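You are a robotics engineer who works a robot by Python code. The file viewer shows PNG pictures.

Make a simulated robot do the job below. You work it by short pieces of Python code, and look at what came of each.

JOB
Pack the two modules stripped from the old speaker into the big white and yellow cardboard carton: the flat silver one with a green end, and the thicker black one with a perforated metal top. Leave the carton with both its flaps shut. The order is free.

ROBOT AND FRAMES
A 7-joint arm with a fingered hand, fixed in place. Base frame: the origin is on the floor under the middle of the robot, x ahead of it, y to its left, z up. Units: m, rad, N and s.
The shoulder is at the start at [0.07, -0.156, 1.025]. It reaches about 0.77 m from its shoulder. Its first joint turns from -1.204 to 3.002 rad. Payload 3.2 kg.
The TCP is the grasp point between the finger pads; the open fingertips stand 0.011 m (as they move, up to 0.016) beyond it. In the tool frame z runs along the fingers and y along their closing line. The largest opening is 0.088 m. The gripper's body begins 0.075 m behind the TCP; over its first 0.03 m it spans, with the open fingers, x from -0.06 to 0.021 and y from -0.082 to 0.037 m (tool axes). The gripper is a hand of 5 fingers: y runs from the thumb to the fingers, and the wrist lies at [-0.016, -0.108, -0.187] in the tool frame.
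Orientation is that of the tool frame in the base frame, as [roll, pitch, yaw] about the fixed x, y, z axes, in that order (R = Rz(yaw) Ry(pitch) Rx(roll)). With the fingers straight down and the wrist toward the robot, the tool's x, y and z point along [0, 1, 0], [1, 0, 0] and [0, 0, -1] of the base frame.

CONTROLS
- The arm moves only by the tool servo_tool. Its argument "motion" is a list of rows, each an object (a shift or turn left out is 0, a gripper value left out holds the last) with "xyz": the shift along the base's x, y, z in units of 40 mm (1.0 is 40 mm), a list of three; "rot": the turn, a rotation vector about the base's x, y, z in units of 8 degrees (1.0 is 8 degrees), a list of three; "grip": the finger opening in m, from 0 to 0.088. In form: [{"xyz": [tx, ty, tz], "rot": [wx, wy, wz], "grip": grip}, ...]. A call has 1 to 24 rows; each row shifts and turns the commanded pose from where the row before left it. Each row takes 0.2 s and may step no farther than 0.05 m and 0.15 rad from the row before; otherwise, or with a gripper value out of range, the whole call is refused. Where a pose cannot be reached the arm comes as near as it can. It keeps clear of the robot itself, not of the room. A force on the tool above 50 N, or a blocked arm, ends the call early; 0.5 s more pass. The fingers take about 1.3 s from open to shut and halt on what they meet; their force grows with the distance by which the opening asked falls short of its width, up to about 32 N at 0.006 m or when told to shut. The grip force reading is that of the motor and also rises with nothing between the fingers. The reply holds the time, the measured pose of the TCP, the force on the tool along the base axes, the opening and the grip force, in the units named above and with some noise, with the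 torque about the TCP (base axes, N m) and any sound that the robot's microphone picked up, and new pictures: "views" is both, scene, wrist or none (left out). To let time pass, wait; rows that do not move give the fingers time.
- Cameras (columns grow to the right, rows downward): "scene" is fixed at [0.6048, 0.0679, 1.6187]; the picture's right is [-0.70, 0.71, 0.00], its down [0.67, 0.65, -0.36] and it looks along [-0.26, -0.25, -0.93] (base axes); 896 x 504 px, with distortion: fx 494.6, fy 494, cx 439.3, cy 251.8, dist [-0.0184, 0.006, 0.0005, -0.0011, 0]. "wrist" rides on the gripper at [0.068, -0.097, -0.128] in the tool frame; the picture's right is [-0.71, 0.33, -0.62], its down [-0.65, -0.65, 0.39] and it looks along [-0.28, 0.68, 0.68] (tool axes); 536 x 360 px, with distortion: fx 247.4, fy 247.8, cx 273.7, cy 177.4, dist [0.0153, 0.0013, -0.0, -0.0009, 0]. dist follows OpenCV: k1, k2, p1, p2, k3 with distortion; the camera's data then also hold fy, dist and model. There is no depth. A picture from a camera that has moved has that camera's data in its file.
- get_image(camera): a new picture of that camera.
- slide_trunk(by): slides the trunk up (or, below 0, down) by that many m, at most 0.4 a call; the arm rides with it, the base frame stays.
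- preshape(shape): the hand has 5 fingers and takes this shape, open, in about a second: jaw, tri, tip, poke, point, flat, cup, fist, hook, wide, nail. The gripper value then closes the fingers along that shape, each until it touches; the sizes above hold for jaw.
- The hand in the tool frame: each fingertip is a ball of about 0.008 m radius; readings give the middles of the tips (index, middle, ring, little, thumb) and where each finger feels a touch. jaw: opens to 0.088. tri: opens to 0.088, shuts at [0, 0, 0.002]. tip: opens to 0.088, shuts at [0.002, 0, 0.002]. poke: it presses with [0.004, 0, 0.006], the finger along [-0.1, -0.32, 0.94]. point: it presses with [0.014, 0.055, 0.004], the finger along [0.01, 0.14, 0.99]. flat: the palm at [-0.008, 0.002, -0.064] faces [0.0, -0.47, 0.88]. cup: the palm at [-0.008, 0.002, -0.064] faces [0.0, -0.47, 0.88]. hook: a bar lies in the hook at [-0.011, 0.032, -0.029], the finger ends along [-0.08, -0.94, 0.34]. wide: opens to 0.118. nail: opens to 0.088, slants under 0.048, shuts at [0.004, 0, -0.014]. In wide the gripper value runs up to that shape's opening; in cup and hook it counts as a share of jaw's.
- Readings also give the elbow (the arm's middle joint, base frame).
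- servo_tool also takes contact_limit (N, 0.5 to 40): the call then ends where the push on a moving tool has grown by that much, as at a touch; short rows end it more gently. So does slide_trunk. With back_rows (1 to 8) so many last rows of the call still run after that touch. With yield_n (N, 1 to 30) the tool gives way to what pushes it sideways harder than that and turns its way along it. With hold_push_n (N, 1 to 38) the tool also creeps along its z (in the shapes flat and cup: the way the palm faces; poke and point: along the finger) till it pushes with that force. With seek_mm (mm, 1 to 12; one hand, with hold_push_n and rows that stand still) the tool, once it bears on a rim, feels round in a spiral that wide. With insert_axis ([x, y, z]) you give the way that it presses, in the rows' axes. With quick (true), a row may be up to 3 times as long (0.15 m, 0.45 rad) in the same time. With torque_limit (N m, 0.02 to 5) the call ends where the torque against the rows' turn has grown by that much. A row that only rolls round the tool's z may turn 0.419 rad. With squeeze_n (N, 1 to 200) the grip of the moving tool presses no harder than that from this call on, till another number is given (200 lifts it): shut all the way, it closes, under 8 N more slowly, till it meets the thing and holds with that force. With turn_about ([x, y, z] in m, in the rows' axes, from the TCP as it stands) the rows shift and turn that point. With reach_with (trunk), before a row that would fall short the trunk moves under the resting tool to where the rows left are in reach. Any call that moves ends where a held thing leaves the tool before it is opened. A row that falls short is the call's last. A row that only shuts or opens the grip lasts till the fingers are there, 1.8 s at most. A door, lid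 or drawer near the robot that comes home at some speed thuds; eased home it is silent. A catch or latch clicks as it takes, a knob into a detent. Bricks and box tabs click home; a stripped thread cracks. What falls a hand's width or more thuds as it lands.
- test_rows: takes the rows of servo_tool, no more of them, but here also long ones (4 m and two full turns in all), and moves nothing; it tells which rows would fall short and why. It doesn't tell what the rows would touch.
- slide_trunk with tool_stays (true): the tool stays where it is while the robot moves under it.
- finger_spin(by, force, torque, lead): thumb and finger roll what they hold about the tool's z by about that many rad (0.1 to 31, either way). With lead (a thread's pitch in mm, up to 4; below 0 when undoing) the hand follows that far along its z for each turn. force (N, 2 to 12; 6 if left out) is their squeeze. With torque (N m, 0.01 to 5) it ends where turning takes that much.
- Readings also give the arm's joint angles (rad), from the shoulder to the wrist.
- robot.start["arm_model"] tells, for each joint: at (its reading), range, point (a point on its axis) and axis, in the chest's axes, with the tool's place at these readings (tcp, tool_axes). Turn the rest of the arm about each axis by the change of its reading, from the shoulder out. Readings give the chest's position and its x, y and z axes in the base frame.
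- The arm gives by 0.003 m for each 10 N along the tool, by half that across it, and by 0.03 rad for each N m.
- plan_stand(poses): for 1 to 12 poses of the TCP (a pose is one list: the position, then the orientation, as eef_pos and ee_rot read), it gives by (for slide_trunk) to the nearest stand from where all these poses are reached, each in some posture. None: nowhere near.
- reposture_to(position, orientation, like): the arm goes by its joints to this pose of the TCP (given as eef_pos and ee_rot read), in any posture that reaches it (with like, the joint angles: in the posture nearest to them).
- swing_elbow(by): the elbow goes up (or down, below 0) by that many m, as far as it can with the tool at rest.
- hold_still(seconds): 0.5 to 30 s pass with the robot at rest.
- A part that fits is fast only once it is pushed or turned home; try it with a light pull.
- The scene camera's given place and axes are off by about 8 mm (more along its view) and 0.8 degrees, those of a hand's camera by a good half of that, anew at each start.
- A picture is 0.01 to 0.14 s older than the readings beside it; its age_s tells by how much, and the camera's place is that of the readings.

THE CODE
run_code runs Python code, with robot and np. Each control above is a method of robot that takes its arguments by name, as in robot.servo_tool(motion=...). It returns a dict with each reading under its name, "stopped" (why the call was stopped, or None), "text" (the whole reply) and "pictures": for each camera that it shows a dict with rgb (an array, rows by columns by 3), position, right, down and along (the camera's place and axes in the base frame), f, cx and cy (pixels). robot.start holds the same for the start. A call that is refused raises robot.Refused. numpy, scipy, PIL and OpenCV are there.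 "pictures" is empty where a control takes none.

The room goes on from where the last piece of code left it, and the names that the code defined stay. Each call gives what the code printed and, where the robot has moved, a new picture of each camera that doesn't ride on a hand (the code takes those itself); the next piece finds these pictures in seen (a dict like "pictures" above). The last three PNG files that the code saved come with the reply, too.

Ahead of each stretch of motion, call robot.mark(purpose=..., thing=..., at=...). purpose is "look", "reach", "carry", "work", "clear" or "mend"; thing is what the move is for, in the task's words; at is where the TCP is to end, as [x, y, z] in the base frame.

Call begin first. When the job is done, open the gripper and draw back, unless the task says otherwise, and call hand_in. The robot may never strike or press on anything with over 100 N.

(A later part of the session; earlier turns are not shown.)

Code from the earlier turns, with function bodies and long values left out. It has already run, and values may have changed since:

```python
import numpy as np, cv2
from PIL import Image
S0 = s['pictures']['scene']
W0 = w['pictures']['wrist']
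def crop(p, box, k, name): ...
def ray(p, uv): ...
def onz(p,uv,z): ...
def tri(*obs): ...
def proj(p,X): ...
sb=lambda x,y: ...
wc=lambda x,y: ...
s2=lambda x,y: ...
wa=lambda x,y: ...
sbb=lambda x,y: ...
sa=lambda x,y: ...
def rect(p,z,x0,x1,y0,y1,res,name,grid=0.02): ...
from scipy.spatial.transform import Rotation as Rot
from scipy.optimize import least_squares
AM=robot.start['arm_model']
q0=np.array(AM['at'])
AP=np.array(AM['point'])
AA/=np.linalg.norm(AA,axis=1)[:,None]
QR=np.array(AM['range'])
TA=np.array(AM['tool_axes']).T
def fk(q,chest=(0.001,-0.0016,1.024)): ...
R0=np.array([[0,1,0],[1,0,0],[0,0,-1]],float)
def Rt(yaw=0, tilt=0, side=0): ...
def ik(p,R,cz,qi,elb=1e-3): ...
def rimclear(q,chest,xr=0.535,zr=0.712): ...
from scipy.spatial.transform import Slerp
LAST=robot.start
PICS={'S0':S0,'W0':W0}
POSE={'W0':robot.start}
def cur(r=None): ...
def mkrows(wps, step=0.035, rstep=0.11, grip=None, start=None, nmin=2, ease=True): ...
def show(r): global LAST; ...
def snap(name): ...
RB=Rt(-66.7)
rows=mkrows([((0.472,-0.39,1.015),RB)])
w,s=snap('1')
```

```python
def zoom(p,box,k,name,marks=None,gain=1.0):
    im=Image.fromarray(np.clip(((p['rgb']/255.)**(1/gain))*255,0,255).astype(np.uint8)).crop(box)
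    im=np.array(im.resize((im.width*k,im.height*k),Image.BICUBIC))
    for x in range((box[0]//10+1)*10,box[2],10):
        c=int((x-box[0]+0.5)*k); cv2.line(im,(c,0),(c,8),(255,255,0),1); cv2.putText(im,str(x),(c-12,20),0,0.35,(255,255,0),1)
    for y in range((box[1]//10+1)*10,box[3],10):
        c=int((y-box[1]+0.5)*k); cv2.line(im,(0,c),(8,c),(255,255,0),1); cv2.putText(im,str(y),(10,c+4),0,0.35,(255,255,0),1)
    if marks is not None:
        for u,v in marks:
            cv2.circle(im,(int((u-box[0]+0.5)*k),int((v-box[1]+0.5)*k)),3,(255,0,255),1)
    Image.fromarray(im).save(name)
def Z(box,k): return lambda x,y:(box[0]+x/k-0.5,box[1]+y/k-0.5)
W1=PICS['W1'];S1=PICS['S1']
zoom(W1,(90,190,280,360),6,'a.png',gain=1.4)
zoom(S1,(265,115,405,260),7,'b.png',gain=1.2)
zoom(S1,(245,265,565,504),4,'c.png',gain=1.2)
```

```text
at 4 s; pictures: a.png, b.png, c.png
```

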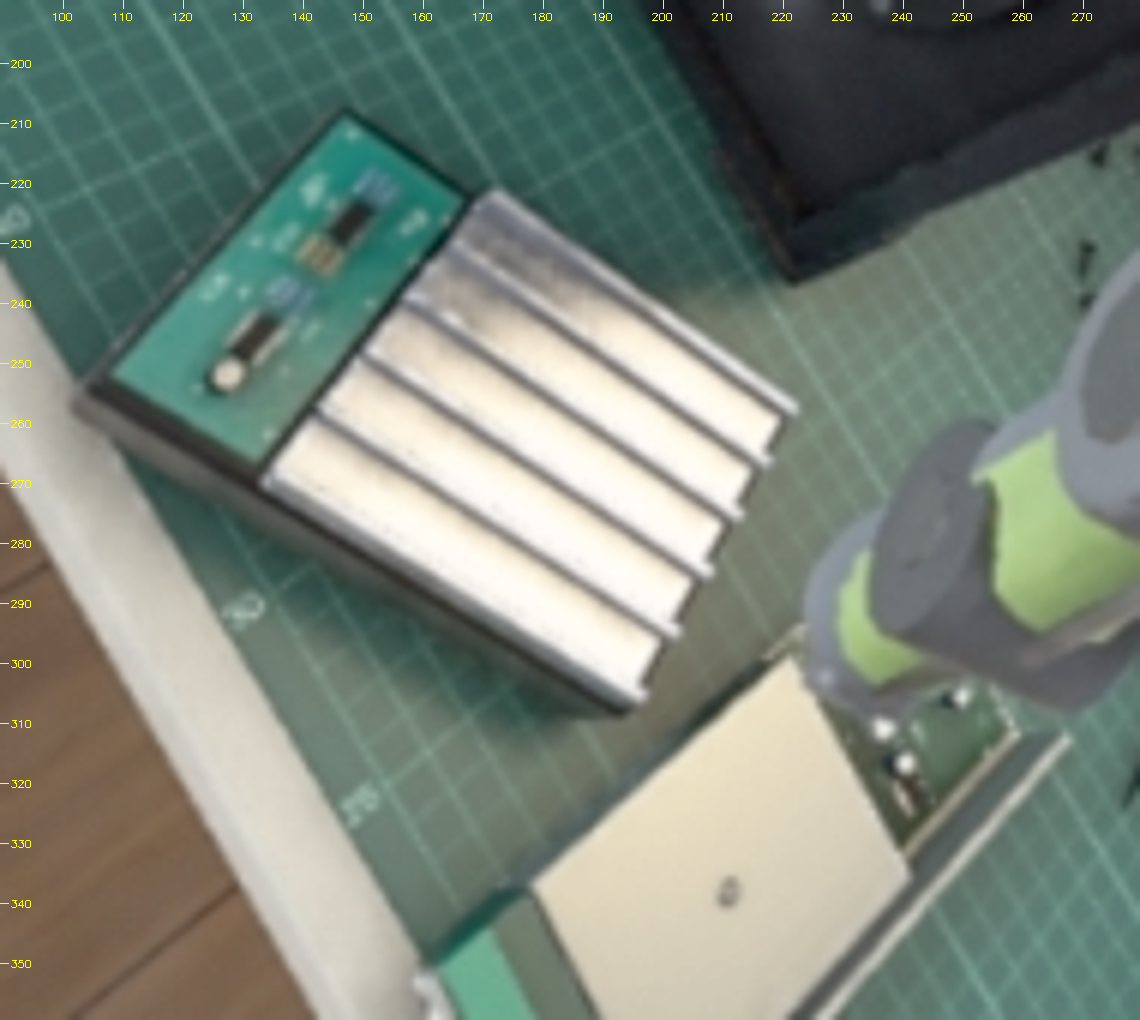

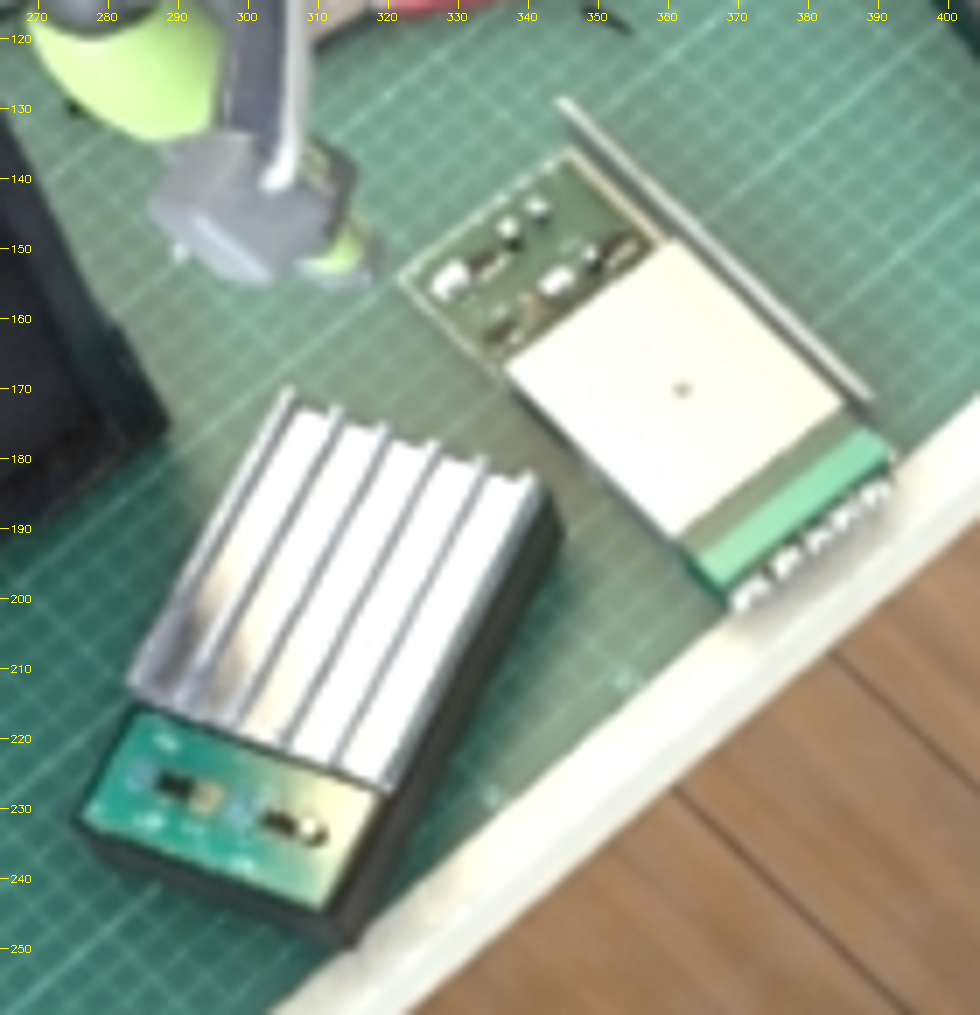

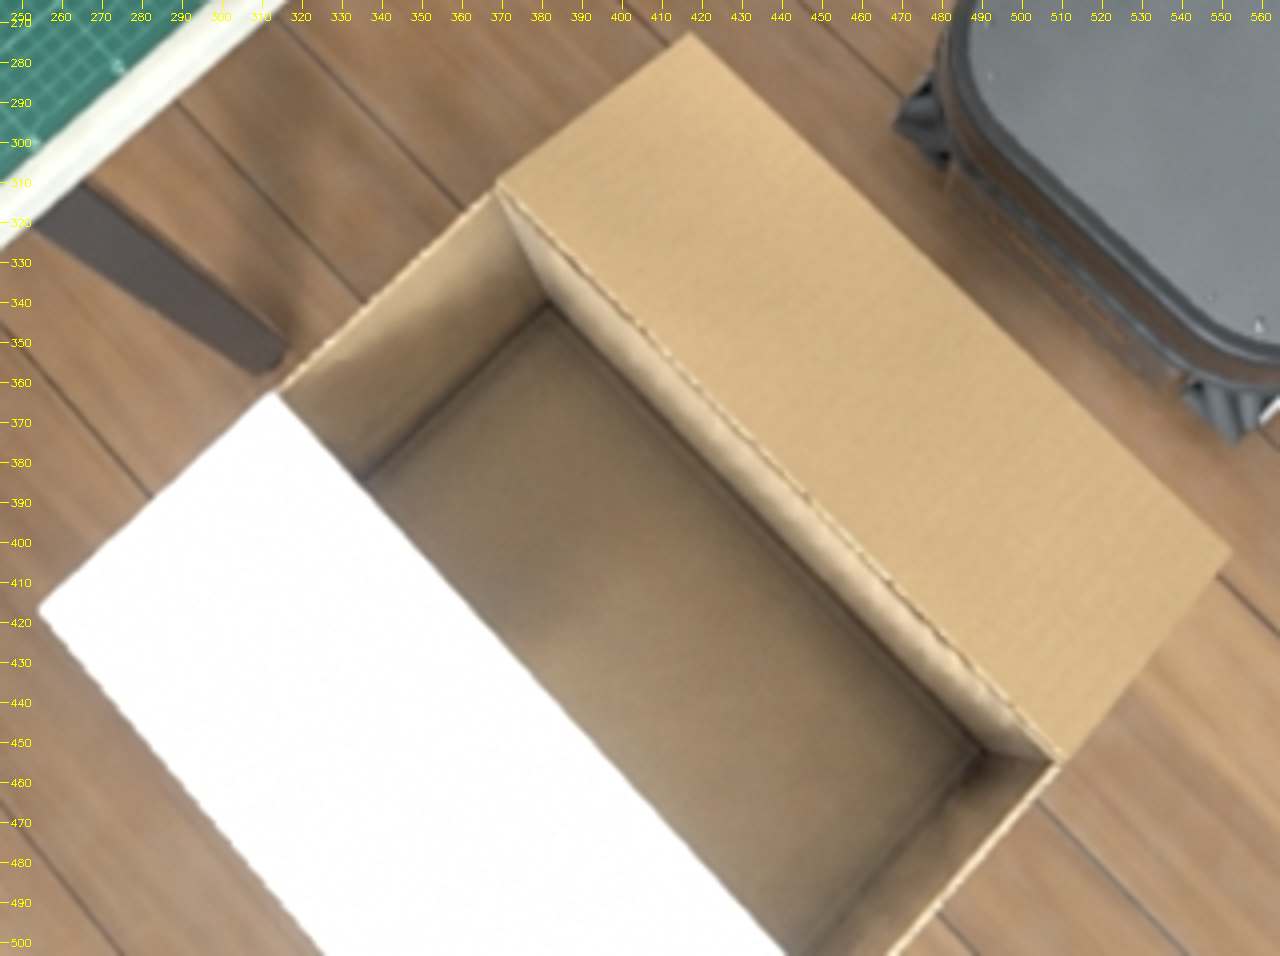

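```python
za=Z((90,190),6); zb=Z((265,115),7); zc=Z((245,265),4)
OBS={
 'finA':{'W1':za(796,407),'S':zb(290,389)},
 'finB':{'W1':za(643,697),'S':zb(530,474)},
 'finC':{'W1':za(264,483),'S':zb(386,792)},
 'finD':{'W1':za(494,192),'S':zb(131,685)},
 'pcbA':{'W1':za(345,121),'S':zb(83,820)},
 'pcbB':{'W1':za(111,376),'S':zb(320,909)},
 'botC':{'W1':za(72,408),'S':zb(352,953)},
 'botB':{'W1':za(625,717),'S':zb(566,535)},
 'cap':{'W1':za(228,374),'S':zb(311,828)},
 'dot':{'W1':za(729,892),'S':zb(682,389)},
 'shA':{'W1':za(790,659),'S':zb(506,367)},
 'shB':{'W1':za(532,887),'S':zb(676,539)},
 'shD':{'W1':za(911,877),'S':zb(672,240)},
 'wallA':{'W1':za(1067,738),'S':zb(561,100)},
 'spkR':{'W1':za(793,287),'S':zb(171,428)},
 'n30':{'W1':za(243,611),'S':zb(494,798)},
 'n25':{'W1':za(360,804),'S':zb(624,681)},
}
PICS['S']=S1
for k,o in OBS.items(): print(k,*tri(*[(PICS[c],uv) for c,uv in o.items()]))
print('rim', [onz(S1,zc(*q),0.712) for q in ((497,184),(1064,760),(273,389),(38,609))])
for z in (0.45,0.47,0.49): print(z,[onz(S1,zc(*q),z) for q in ((550,302),(982,752),(362,483))])
for z in (0.66,0.68,0.70,0.72): print(z,[onz(S1,zc(*q),z) for q in ((691,31),(1233,550))])
```

```text
finA [ 0.4324 -0.4686  0.7803] [0.0031, 0.0031]
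finB [ 0.3981 -0.4093  0.761 ] [0.0019, 0.0019]
finC [ 0.4897 -0.3648  0.7601] [0.0013, 0.0013]
finD [ 0.5203 -0.4285  0.7819] [0.0025, 0.0025]
pcbA [ 0.5532 -0.4122  0.7709] [0.0019, 0.0019]
pcbB [ 0.5252 -0.3498  0.764 ] [0.0019, 0.0019]
botC [ 0.5251 -0.3463  0.7378] [0.0019, 0.0019]
botB [ 0.3814 -0.4306  0.6811] [0.0017, 0.0017]
cap [ 0.5129 -0.3654  0.7729] [0.0023, 0.0023]
dot [ 0.3405 -0.4137  0.7336] [0.0011, 0.0011]
shA [ 0.3716 -0.4579  0.731 ] [0.0016, 0.0016]
shB [ 0.3766 -0.3766  0.7371] [0.0015, 0.0015]
shD [ 0.3066 -0.4551  0.7324] [0.0001, 0.0001]
wallA [ 0.2948 -0.5197  0.7279] [0.0001, 0.0001]
spkR [ 0.4579 -0.499   0.7565] [0.0024, 0.0024]
n30 [ 0.4667 -0.3556  0.7325] [0.002, 0.002]
n25 [ 0.4158 -0.3575  0.7295] [0.0014, 0.0014]
rim [array([ 0.5289, -0.192 ,  0.712 ]), array([0.5313, 0.1657, 0.712 ]), array([ 0.6648, -0.1942,  0.712 ]), array([ 0.7986, -0.1947,  0.712 ])]
0.45 [array([ 0.5338, -0.1916,  0.45  ]), array([0.5384, 0.159 , 0.45  ]), array([ 0.6811, -0.1925,  0.45  ])]
0.47 [array([ 0.535 , -0.1872,  0.47  ]), array([0.5395, 0.1574, 0.47  ]), array([ 0.6798, -0.188 ,  0.47  ])]
0.49 [array([ 0.5362, -0.1827,  0.49  ]), array([0.5407, 0.1559, 0.49  ]), array([ 0.6785, -0.1836,  0.49  ])]
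0.66 [array([ 0.4005, -0.1952,  0.66  ]), array([0.4038, 0.1675, 0.66  ])]
0.68 [array([ 0.4048, -0.1897,  0.68  ]), array([0.408 , 0.1654, 0.68  ])]
0.7 [array([ 0.409 , -0.1842,  0.7   ]), array([0.4122, 0.1633, 0.7   ])]
0.72 [array([ 0.4133, -0.1787,  0.72  ]), array([0.4164, 0.1612, 0.72  ])]
at 4 s; pictures: none, as the robot has not moved
```

```python
show(robot.slide_trunk(by=-0.18))
W2,S2=snap('2'); zoom(W2,(0,0,536,360),2,'a.png',gain=1.3); zoom(S2,(235,95,405,260),6,'b.png',gain=1.2)
```

```text
stopped None | clock 6.7 | eef_pos [0.4698, -0.3886, 0.8356] | ee_rot [3.14, -0.003, 0.41] | wrist_force [-0.6, -0.2, -0.6] | ft_torque [-0.01, 0.0, 0.0] | gripper_width 0.0878 | gripper_force 0.0 | joint angles [2.866, 1.121, 0.564, 1.693, -1.756, -1.677, 1.417] | elbow [0.128, -0.3706, 0.953] | chest position [0.0003, -0.0012, 0.8451] |
at 7 s; pictures: scene, a.png, b.png
```

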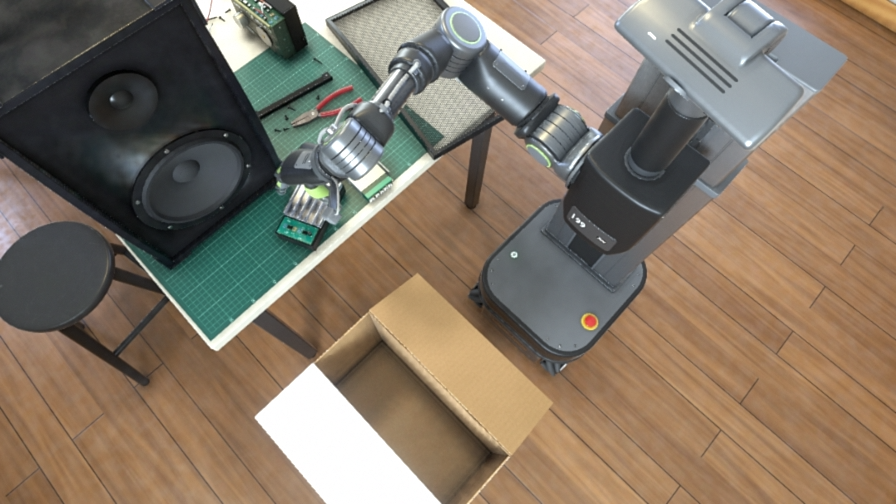

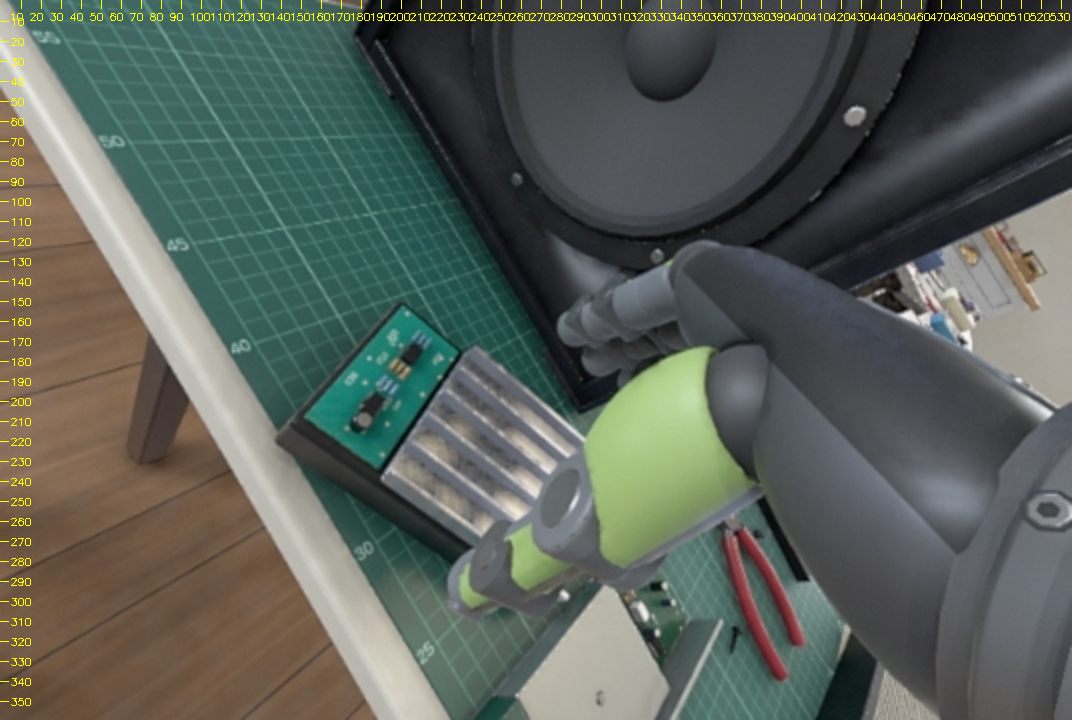

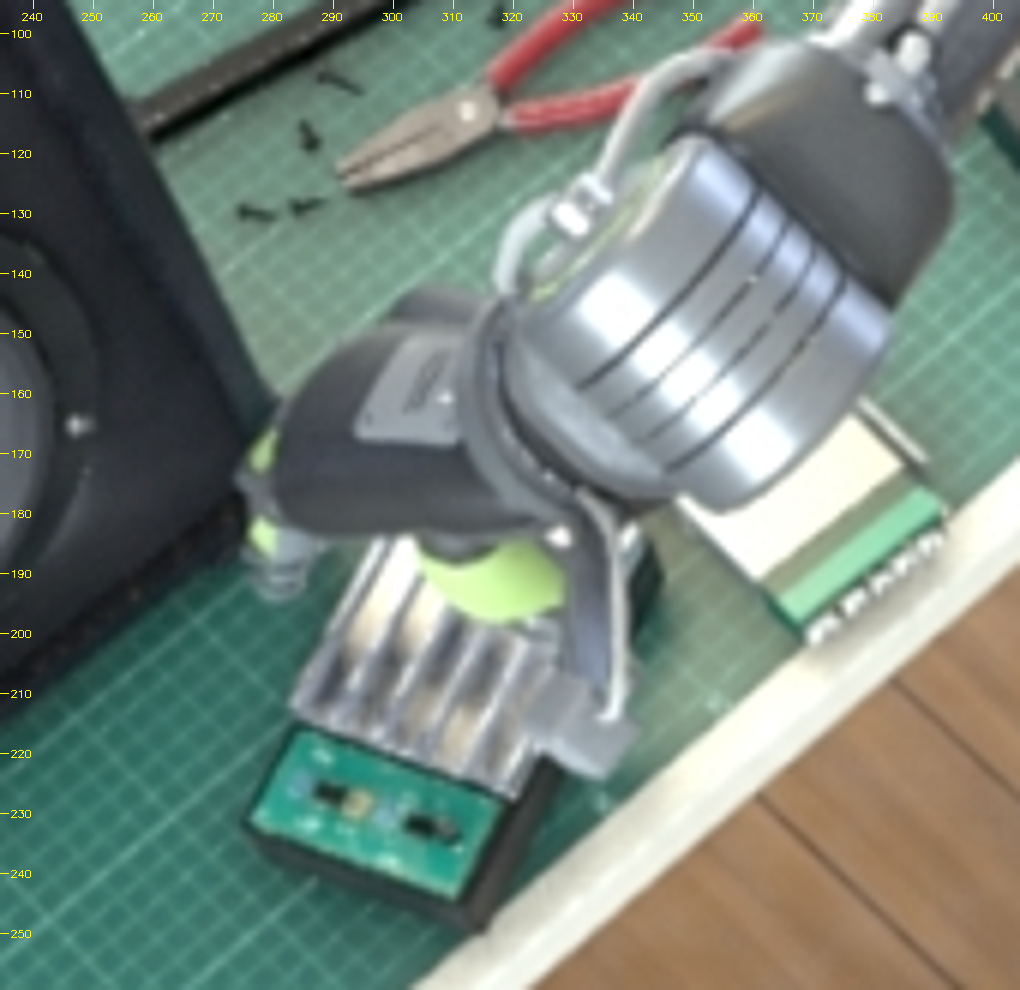

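```python
def tipsW(r):
    p,R=cur(r); return p+np.array(r['fingertips'])@R.T
tp=tipsW(LAST); print(tp, proj(W2,tp), proj(S2,tp))
zoom(W2,(125,135,325,320),6,'a.png',marks=proj(W2,tp),gain=1.5)
zoom(W2,(170,260,380,360),6,'b.png',marks=proj(W2,tp),gain=1.3)
zoom(W2,(0,0,200,200),5,'c.png',gain=1.3)
```

```text
[[ 0.4982 -0.4303  0.8364]
 [ 0.4811 -0.4407  0.8324]
 [ 0.464  -0.446   0.8366]
 [ 0.446  -0.4496  0.8558]
 [ 0.449  -0.3409  0.8341]] [[286.6417 167.7833]
 [300.4567 183.0351]
 [317.3326 196.0484]
 [348.3442 205.1103]
 [241.617  295.8758]] [[281.858  190.1116]
 [286.2755 181.6844]
 [291.1316 172.816 ]
 [294.6644 159.8063]
 [335.8444 204.3303]]
at 7 s; pictures: a.png, b.png, c.png
```

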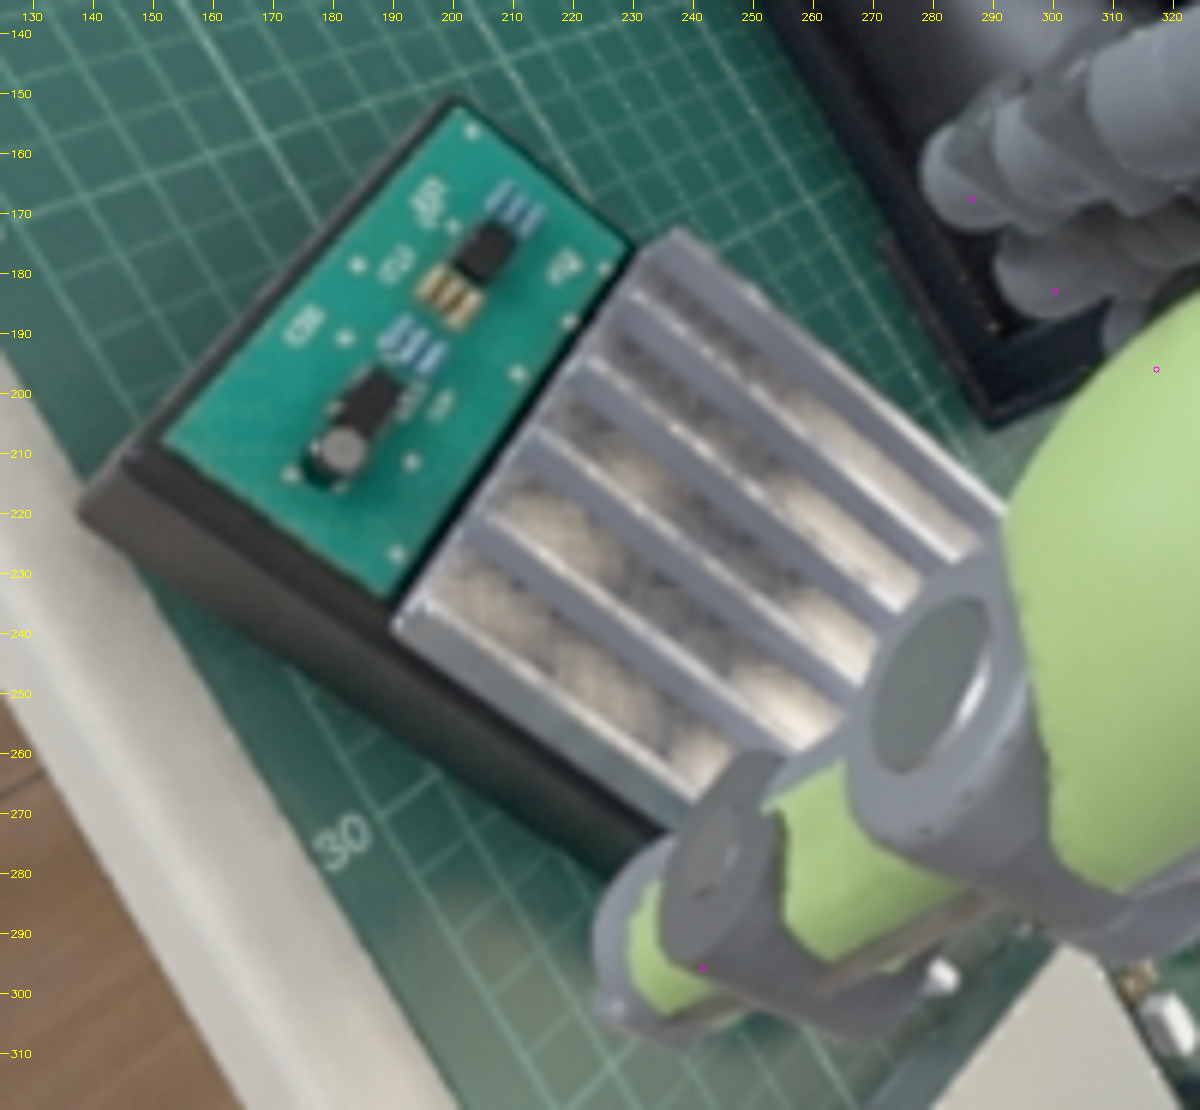

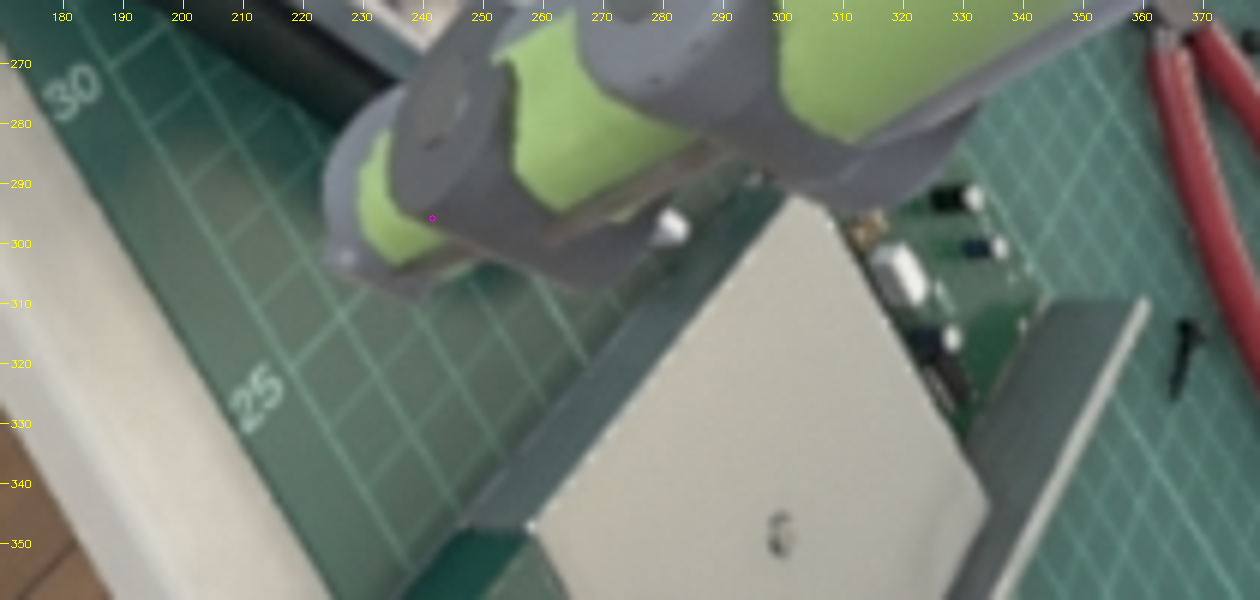

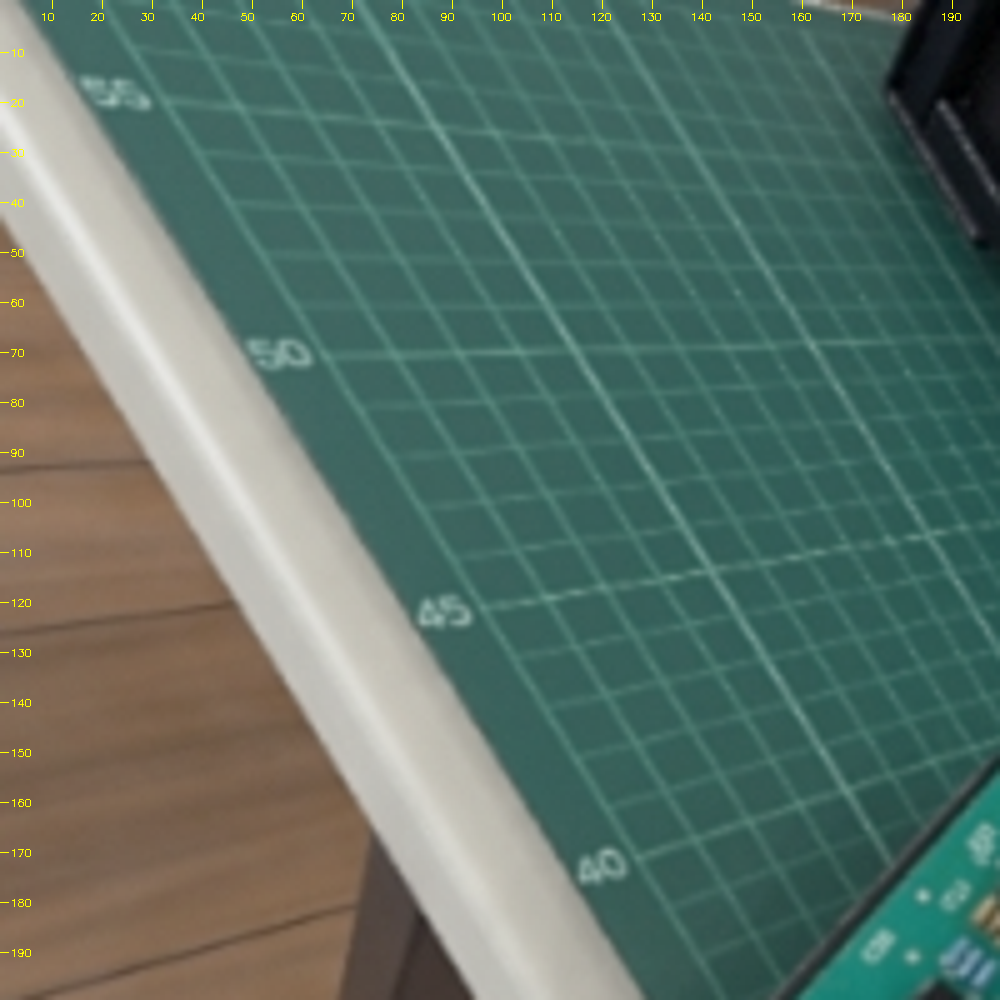

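```python
zoom(W1,(0,30,300,260),4,'a.png',gain=1.4)
zoom(S1,(120,120,320,360),5,'b.png',gain=1.4)
zoom(W0,(0,70,290,350),4,'c.png',gain=1.4)
```

```text
at 7 s; pictures: a.png, b.png, c.png
```

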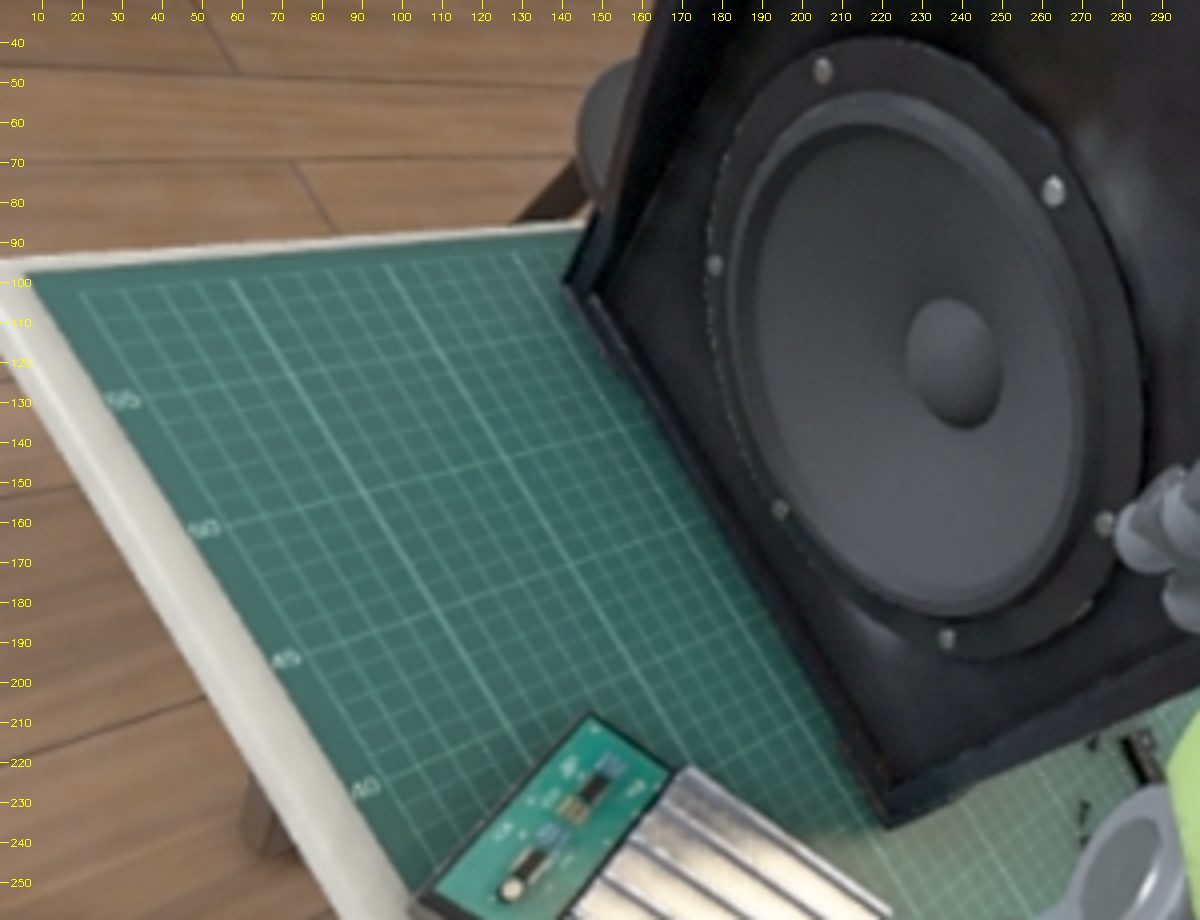

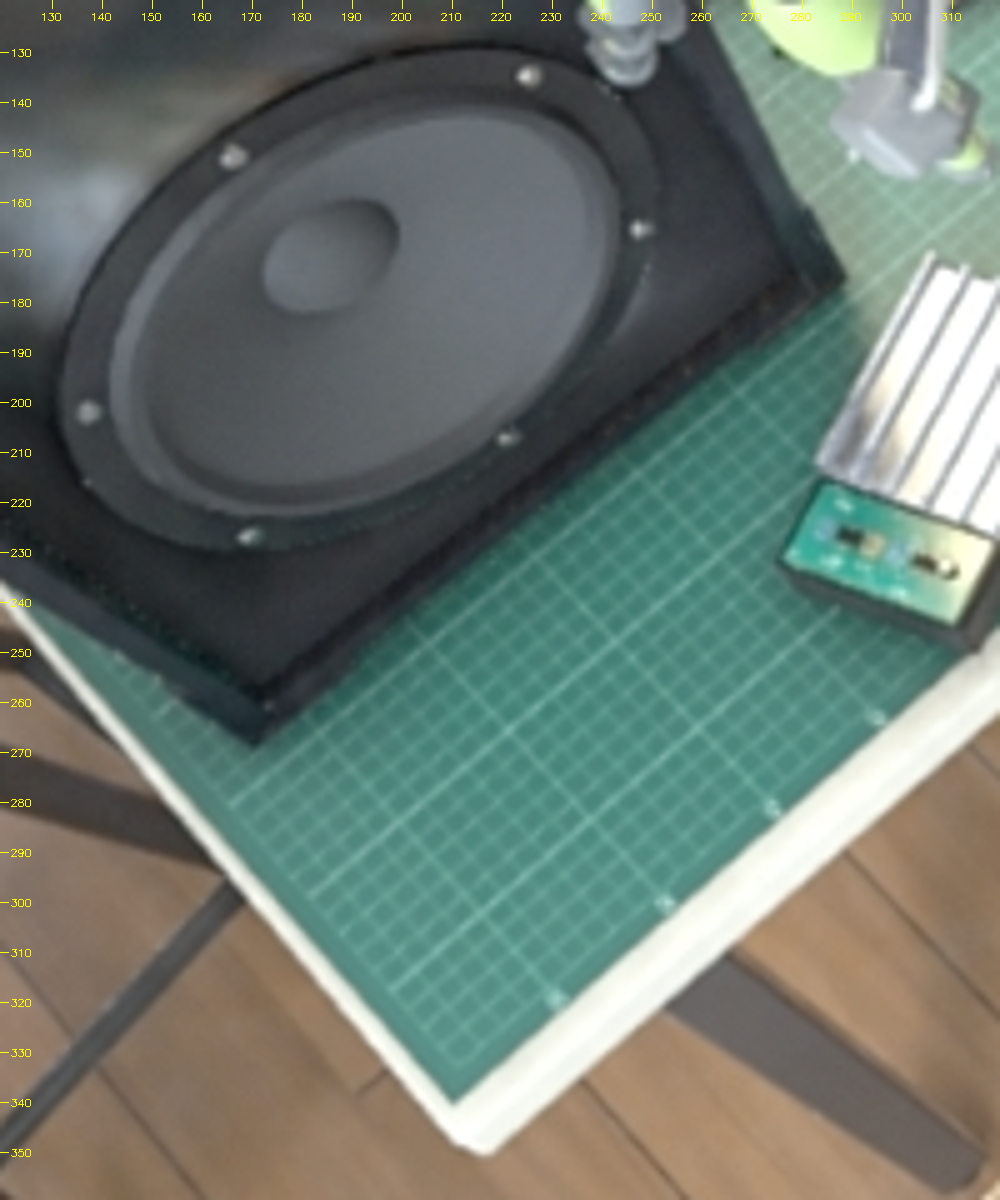

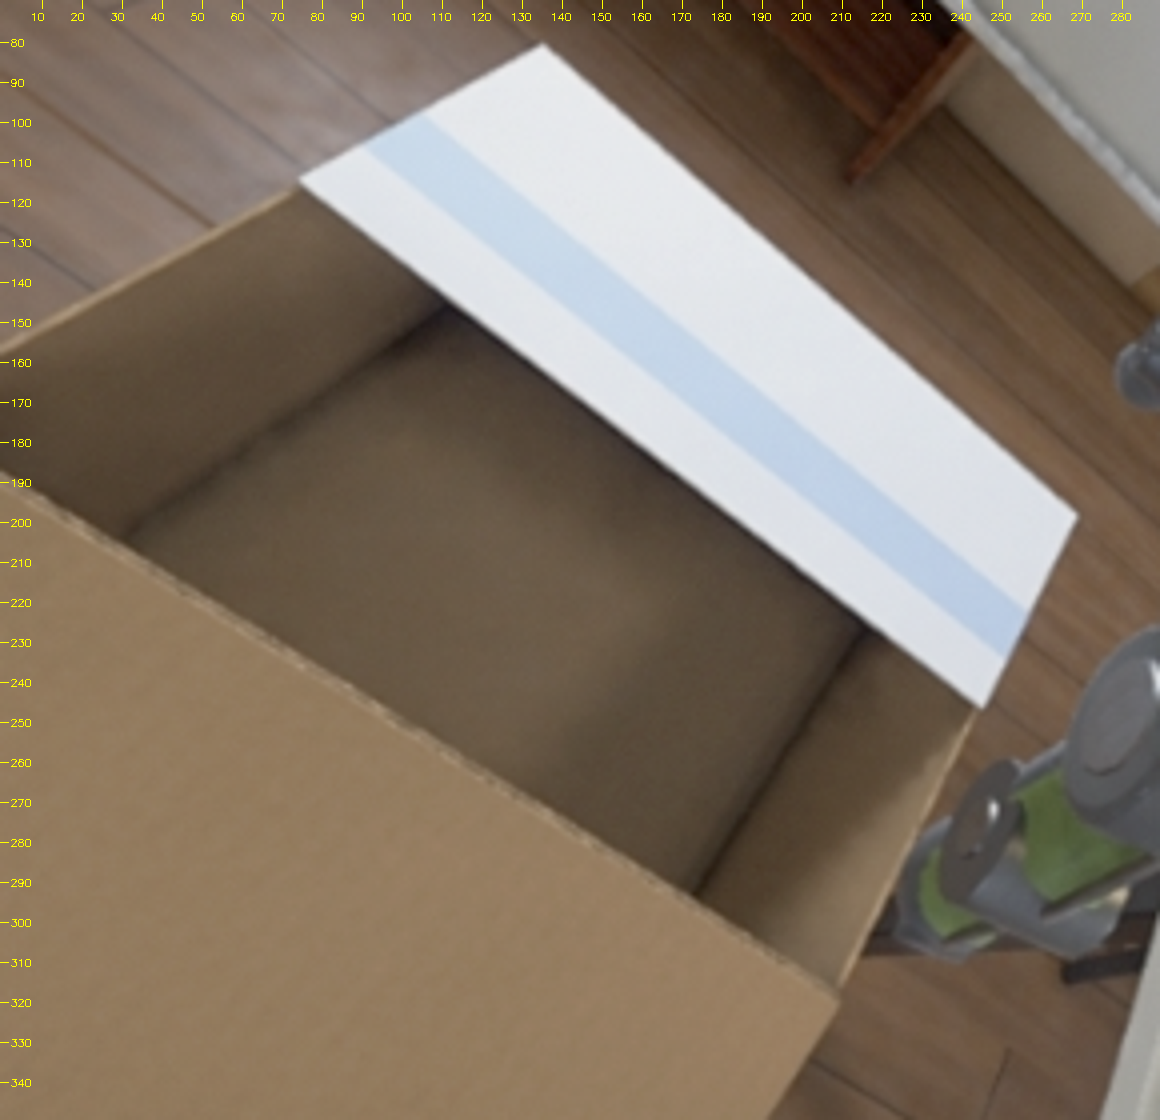

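```python
PICS['W2']=W2
w2c=Z((0,0),5); w2a=Z((125,135),6); w2b=Z((170,260),6); w2=Z((0,0),2); w1a=Z((0,30),4); s1b=Z((120,120),5); w0c=Z((0,70),4)
def add(k,**kw): OBS.setdefault(k,{}).update(kw)
GRID={}
for (u,v),a,b,c in [((55,5),(437,131),(295,378),(480,917)),((50,5),(577,351),(365,494),(588,823)),((45,5),(714,571),(439,614),(695,731)),((50,10),(811,344),(531,460),(506,731)),((45,10),(934,534),(611,570),(612,640)),((55,10),(692,157),(453,354),(398,822))]:
    add(f'g{u}_{v}',W2=w2c(*a),W1=w1a(*b),S=s1b(*c)); GRID[f'g{u}_{v}']=(u,v)
for u,a,b,c in [(55,(116,95),(123,401),(558,1000)),(50,(280,354),(204,529),(666,904)),(45,(444,612),(286,659),(773,809)),(40,(602,866),(366,787),(877,717))]:
    add(f'n{u}',W2=w2c(*a),W1=w1a(*b),S=s1b(*c)); GRID[f'n{u}']=(u,None)
add('n30',W2=w2a(343,843)); add('n25',W2=w2b(257,400)); GRID['n30']=(30,None); GRID['n25']=(25,None)
add('n45',W0=wa(262,428)); add('n40',W0=wa(220,598))
for i,(a,b) in enumerate(zip([(823,71),(1053,190),(1105,523),(947,637),(780,510),(715,265)],[(88,411),(233,156),(528,75),(640,229),(506,438),(248,537)])):
    add(f's{i+1}',W1=w1a(*a),S=s1b(*b))
add('s3',W2=w2(855,116)); add('s4',W2=w2(657,256)); add('s5',W2=w2(517,179)); add('s6',W0=wa(842,466))
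add('wNR',W0=w0c(983,708),S=zc(273,389)); add('wFR',W0=w0c(1078,516),S=zc(38,609)); add('rNR',W0=w0c(840,997),S=zc(497,184))
add('pcbA',W2=w2a(464,104)); add('pcbB',W2=w2a(161,442)); add('botC',W2=w2a(76,512)); add('cap',W2=w2a(342,450)); add('finD',W2=w2a(681,227))
add('dot',W2=w2b(781,535)); add('shA',W2=w2b(793,195)); add('shB',W2=w2b(530,527)); add('shD',W2=w2b(991,503)); add('wallA',W2=w2b(1145,299)); add('spkR',W2=w2a(993,431))
OBS.pop('botB',None)
TIPOBS=[('W2',0,w2a(968,180)),('W2',1,w2a(1046,268))]
CAL=dict(s=np.zeros(6),w=np.zeros(6),e={})
def corr(name,cal=None):
    cal=cal or CAL
    p=dict(PICS[name]); C=np.array([p['right'],p['down'],p['along']]).T
    d=cal['s'] if name[0]=='S' else cal['w']
    pos=np.array(p['position'])+C@d[:3]; C=C@Rot.from_rotvec(d[3:]).as_matrix()
    if name in cal['e']:
        e=cal['e'][name]; pos=pos+e[:3]; C=Rot.from_rotvec(e[3:]).as_matrix()@C
    p.update(position=pos,right=C[:,0],down=C[:,1],along=C[:,2]); return p
def BA(verbose=True):
    global CAL,PT
    cams=sorted({c for o in OBS.values() for c in o}); ws=[c for c in cams if c[0]=='W']
    free=[k for k in OBS if k not in GRID]
    X0=np.array([tri(*[(PICS[c],uv) for c,uv in OBS[k].items()])[0] for k in free])
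    def unpack(x):
        cal=dict(s=x[:6],w=x[6:12],e={c:x[12+6*i:18+6*i] for i,c in enumerate(ws)}); j=12+6*len(ws)
        g=x[j:j+5]; P=dict(zip(free,x[j+5:].reshape(-1,3)))
        for k,(u,v) in GRID.items():
            v=g[4] if v is None else v/100; u=u/100
            P[k]=np.array([g[0]+u*np.cos(g[3])+v*np.sin(g[3]),g[1]+u*np.sin(g[3])-v*np.cos(g[3]),g[2]])
        return cal,P,g
    def f(x):
        cal,P,g=unpack(x); r=[cal['s'][:3]/np.array([0.006,0.006,0.01]),cal['s'][3:]/0.01,cal['w'][:3]/0.003,cal['w'][3:]/0.006]
        for c in ws: r+=[cal['e'][c][:3]/0.0007,cal['e'][c][3:]/0.002]
        for c in cams:
            ks=[k for k in OBS if c in OBS[k]]; pc=corr(c,cal)
            r.append(((proj(pc,np.array([P[k] for k in ks]))-np.array([OBS[k][c] for k in ks]))/0.5).ravel())
        for c,i,uv in TIPOBS:
            c2=dict(cal,e={}); r.append((proj(corr(c,c2),tipsW(POSE[c])[i])[0]-uv)/1.5)
        return np.concatenate(r)
    x0=np.r_[np.zeros(12+6*len(ws)),0.166,-0.345,0.745,0,0.005,X0.ravel()]
    r=least_squares(f,x0,loss='soft_l1',x_scale=0.01)
    CAL,PT,g=unpack(r.x)
    print('scene',CAL['s'],'wrist',CAL['w'],'grid',g,'rms',np.sqrt(np.mean(r.fun**2)))
    if verbose:
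        for k in OBS: print(k,PT[k],[ (c,round(float(np.linalg.norm(proj(corr(c),PT[k])[0]-uv)),1)) for c,uv in OBS[k].items()])
BA()
```

```text
scene [-0.0009 -0.0028  0.0038  0.0005  0.0014 -0.0048] wrist [ 0.0003  0.0025 -0.0026 -0.0034  0.0023 -0.0023] grid [ 0.1644 -0.3506  0.7432  0.0102  0.0036] rms 1.6563322716254256
finA [ 0.4316 -0.4612  0.7916] [('W1', 0.4), ('S', 0.6)]
finB [ 0.4002 -0.3985  0.783 ] [('W1', 0.1), ('S', 0.2)]
finC [ 0.4866 -0.3605  0.7683] [('W1', 0.3), ('S', 0.5)]
finD [ 0.5167 -0.4265  0.7844] [('W1', 0.4), ('S', 0.6), ('W2', 0.3)]
pcbA [ 0.5495 -0.4092  0.7755] [('W1', 0.2), ('S', 0.6), ('W2', 0.2)]
pcbB [ 0.5218 -0.3464  0.7708] [('W1', 0.1), ('S', 0.2), ('W2', 0.1)]
botC [ 0.5219 -0.3428  0.7448] [('W1', 0.3), ('S', 0.1), ('W2', 0.2)]
cap [ 0.5098 -0.362   0.7791] [('W1', 0.1), ('S', 0.2), ('W2', 0.1)]
dot [ 0.3461 -0.401   0.7609] [('W1', 0.2), ('S', 0.1), ('W2', 0.1)]
shA [ 0.3737 -0.4447  0.753 ] [('W1', 0.5), ('S', 0.9), ('W2', 0.8)]
shB [ 0.3793 -0.3679  0.7592] [('W1', 0.2), ('S', 0.4), ('W2', 0.2)]
shD [ 0.3147 -0.4395  0.7618] [('W1', 0.3), ('S', 0.1), ('W2', 0.1)]
wallA [ 0.3085 -0.4941  0.7683] [('W1', 0.4), ('S', 0.3), ('W2', 0.4)]
spkR [ 0.4537 -0.5021  0.7498] [('W1', 0.2), ('S', 0.3), ('W2', 0.1)]
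n30 [ 0.4644 -0.3511  0.7432] [('W1', 0.1), ('S', 0.1), ('W2', 0.3)]
n25 [ 0.4144 -0.3516  0.7432] [('W1', 0.3), ('S', 0.5), ('W2', 0.3)]
g55_5 [ 0.7149 -0.395   0.7432] [('W2', 0.7), ('W1', 0.6), ('S', 0.7)]
g50_5 [ 0.6649 -0.3955  0.7432] [('W2', 0.2), ('W1', 0.4), ('S', 0.7)]
g45_5 [ 0.6149 -0.396   0.7432] [('W2', 0.3), ('W1', 1.2), ('S', 0.5)]
g50_10 [ 0.6654 -0.4455  0.7432] [('W2', 0.4), ('W1', 6.1), ('S', 0.2)]
g45_10 [ 0.6154 -0.446   0.7432] [('W2', 1.0), ('W1', 9.9), ('S', 0.6)]
g55_10 [ 0.7154 -0.445   0.7432] [('W2', 0.7), ('W1', 2.9), ('S', 0.1)]
n55 [ 0.7144 -0.3486  0.7432] [('W2', 0.1), ('W1', 0.5), ('S', 0.3)]
n50 [ 0.6644 -0.3491  0.7432] [('W2', 0.5), ('W1', 0.8), ('S', 0.1)]
n45 [ 0.6144 -0.3496  0.7432] [('W2', 0.4), ('W1', 0.3), ('S', 0.3), ('W0', 0.3)]
n40 [ 0.5644 -0.3501  0.7432] [('W2', 0.4), ('W1', 0.5), ('S', 0.5), ('W0', 0.3)]
s1 [ 0.679  -0.5055  0.9427] [('W1', 0.0), ('S', 0.0)]
s2 [ 0.5965 -0.5049  0.993 ] [('W1', 0.0), ('S', 0.0)]
s3 [ 0.5115 -0.507   0.9447] [('W1', 0.4), ('S', 0.1), ('W2', 0.2)]
s4 [ 0.5099 -0.5078  0.8472] [('W1', 0.4), ('S', 0.3), ('W2', 0.1)]
s5 [ 0.5929 -0.5075  0.7977] [('W1', 0.2), ('S', 0.3), ('W2', 0.0)]
s6 [ 0.6782 -0.5076  0.8442] [('W1', 0.2), ('S', 0.1), ('W0', 0.2)]
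wNR [ 0.6612 -0.1937  0.7144] [('W0', 0.3), ('S', 0.3)]
wFR [ 0.7939 -0.194   0.7147] [('W0', 0.0), ('S', 0.0)]
rNR [ 0.5259 -0.1929  0.7131] [('W0', 0.1), ('S', 0.1)]
at 7 s; pictures: none, as the robot has not moved
```

```python
for k in ('g50_10','g45_10','g55_10'): OBS[k].pop('W1')
BA(False)
cW2,cW1,cS=corr('W2'),corr('W1'),corr('S')
zm=0.7432
for z in (0.768,0.770,0.772):
    print(z,'top corners',onz(cW2,w2a(452,93),z),onz(cW2,w2a(121,455),z),onz(cW1,za(343,106),z),onz(cW1,za(84,388),z))
print('bottom edge',[onz(cW2,w2a(*q),zm) for q in ((76,515),(300,664),(622,868))],onz(cW1,za(615,717),zm),onz(cS,zb(566,535),zm),onz(cS,zb(352,953),zm))
for z in (0.782,0.785,0.788): print(z,'fins',onz(cW1,za(798,407),z),onz(cW1,za(640,702),z),onz(cW2,w2a(681,225),z),onz(cW2,w2a(1003,508),z),onz(cW2,w2a(418,604),z),onz(cW2,w2a(690,803),z))
def boxpts(c,yaw,L,Wd,z0,z1):
    a=np.array([np.cos(np.radians(yaw)),np.sin(np.radians(yaw)),0]); b=np.array([-a[1],a[0],0])
    return np.array([[c[0],c[1],z]+i*a*L/2+j*b*Wd/2 for z in (z0,z1) for i in (-1,1) for j in (-1,1)])
B=boxpts((0.4757,-0.4035),23,0.133,0.076,zm,0.770)
zoom(W2,(125,135,325,320),6,'a.png',marks=proj(cW2,B),gain=1.5)
zoom(W1,(90,190,280,360),6,'b.png',marks=proj(cW1,B),gain=1.4)
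zoom(S1,(265,115,405,260),7,'c.png',marks=proj(cS,B),gain=1.2)
```

```text
scene [-0.0011 -0.0032  0.0037  0.0003  0.0016 -0.0052] wrist [ 0.0004  0.0024 -0.0025 -0.0038  0.0022 -0.0025] grid [ 0.1644 -0.3507  0.7432  0.0108  0.0037] rms 0.5251294020552935
0.768 top corners [ 0.5542 -0.414   0.768 ] [ 0.5228 -0.3427  0.768 ] [ 0.5538 -0.4134  0.768 ] [ 0.5222 -0.3421  0.768 ]
0.77 top corners [ 0.5536 -0.4125  0.77  ] [ 0.5225 -0.342   0.77  ] [ 0.5535 -0.4126  0.77  ] [ 0.5221 -0.3417  0.77  ]
0.772 top corners [ 0.5529 -0.4111  0.772 ] [ 0.5221 -0.3412  0.772 ] [ 0.5532 -0.4119  0.772 ] [ 0.5219 -0.3413  0.772 ]
bottom edge [array([ 0.5218, -0.343 ,  0.7432]), array([ 0.4886, -0.3583,  0.7432]), array([ 0.4351, -0.3843,  0.7432])] [ 0.3913 -0.4048  0.7432] [ 0.3959 -0.3985  0.7432] [ 0.5215 -0.3434  0.7432]
0.782 fins [ 0.4302 -0.4671  0.782 ] [ 0.3997 -0.3978  0.782 ] [ 0.5171 -0.429   0.782 ] [ 0.4474 -0.4592  0.782 ] [ 0.4876 -0.3589  0.782 ] [ 0.4453 -0.3773  0.782 ]
0.785 fins [ 0.4307 -0.4655  0.785 ] [ 0.4005 -0.3967  0.785 ] [ 0.5167 -0.4263  0.785 ] [ 0.4481 -0.4561  0.785 ] [ 0.4877 -0.3574  0.785 ] [ 0.4461 -0.3755  0.785 ]
0.788 fins [ 0.4312 -0.4638  0.788 ] [ 0.4012 -0.3957  0.788 ] [ 0.5163 -0.4237  0.788 ] [ 0.4489 -0.453   0.788 ] [ 0.4877 -0.3559  0.788 ] [ 0.4468 -0.3738  0.788 ]
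at 7 s; pictures: a.png, b.png, c.png
```

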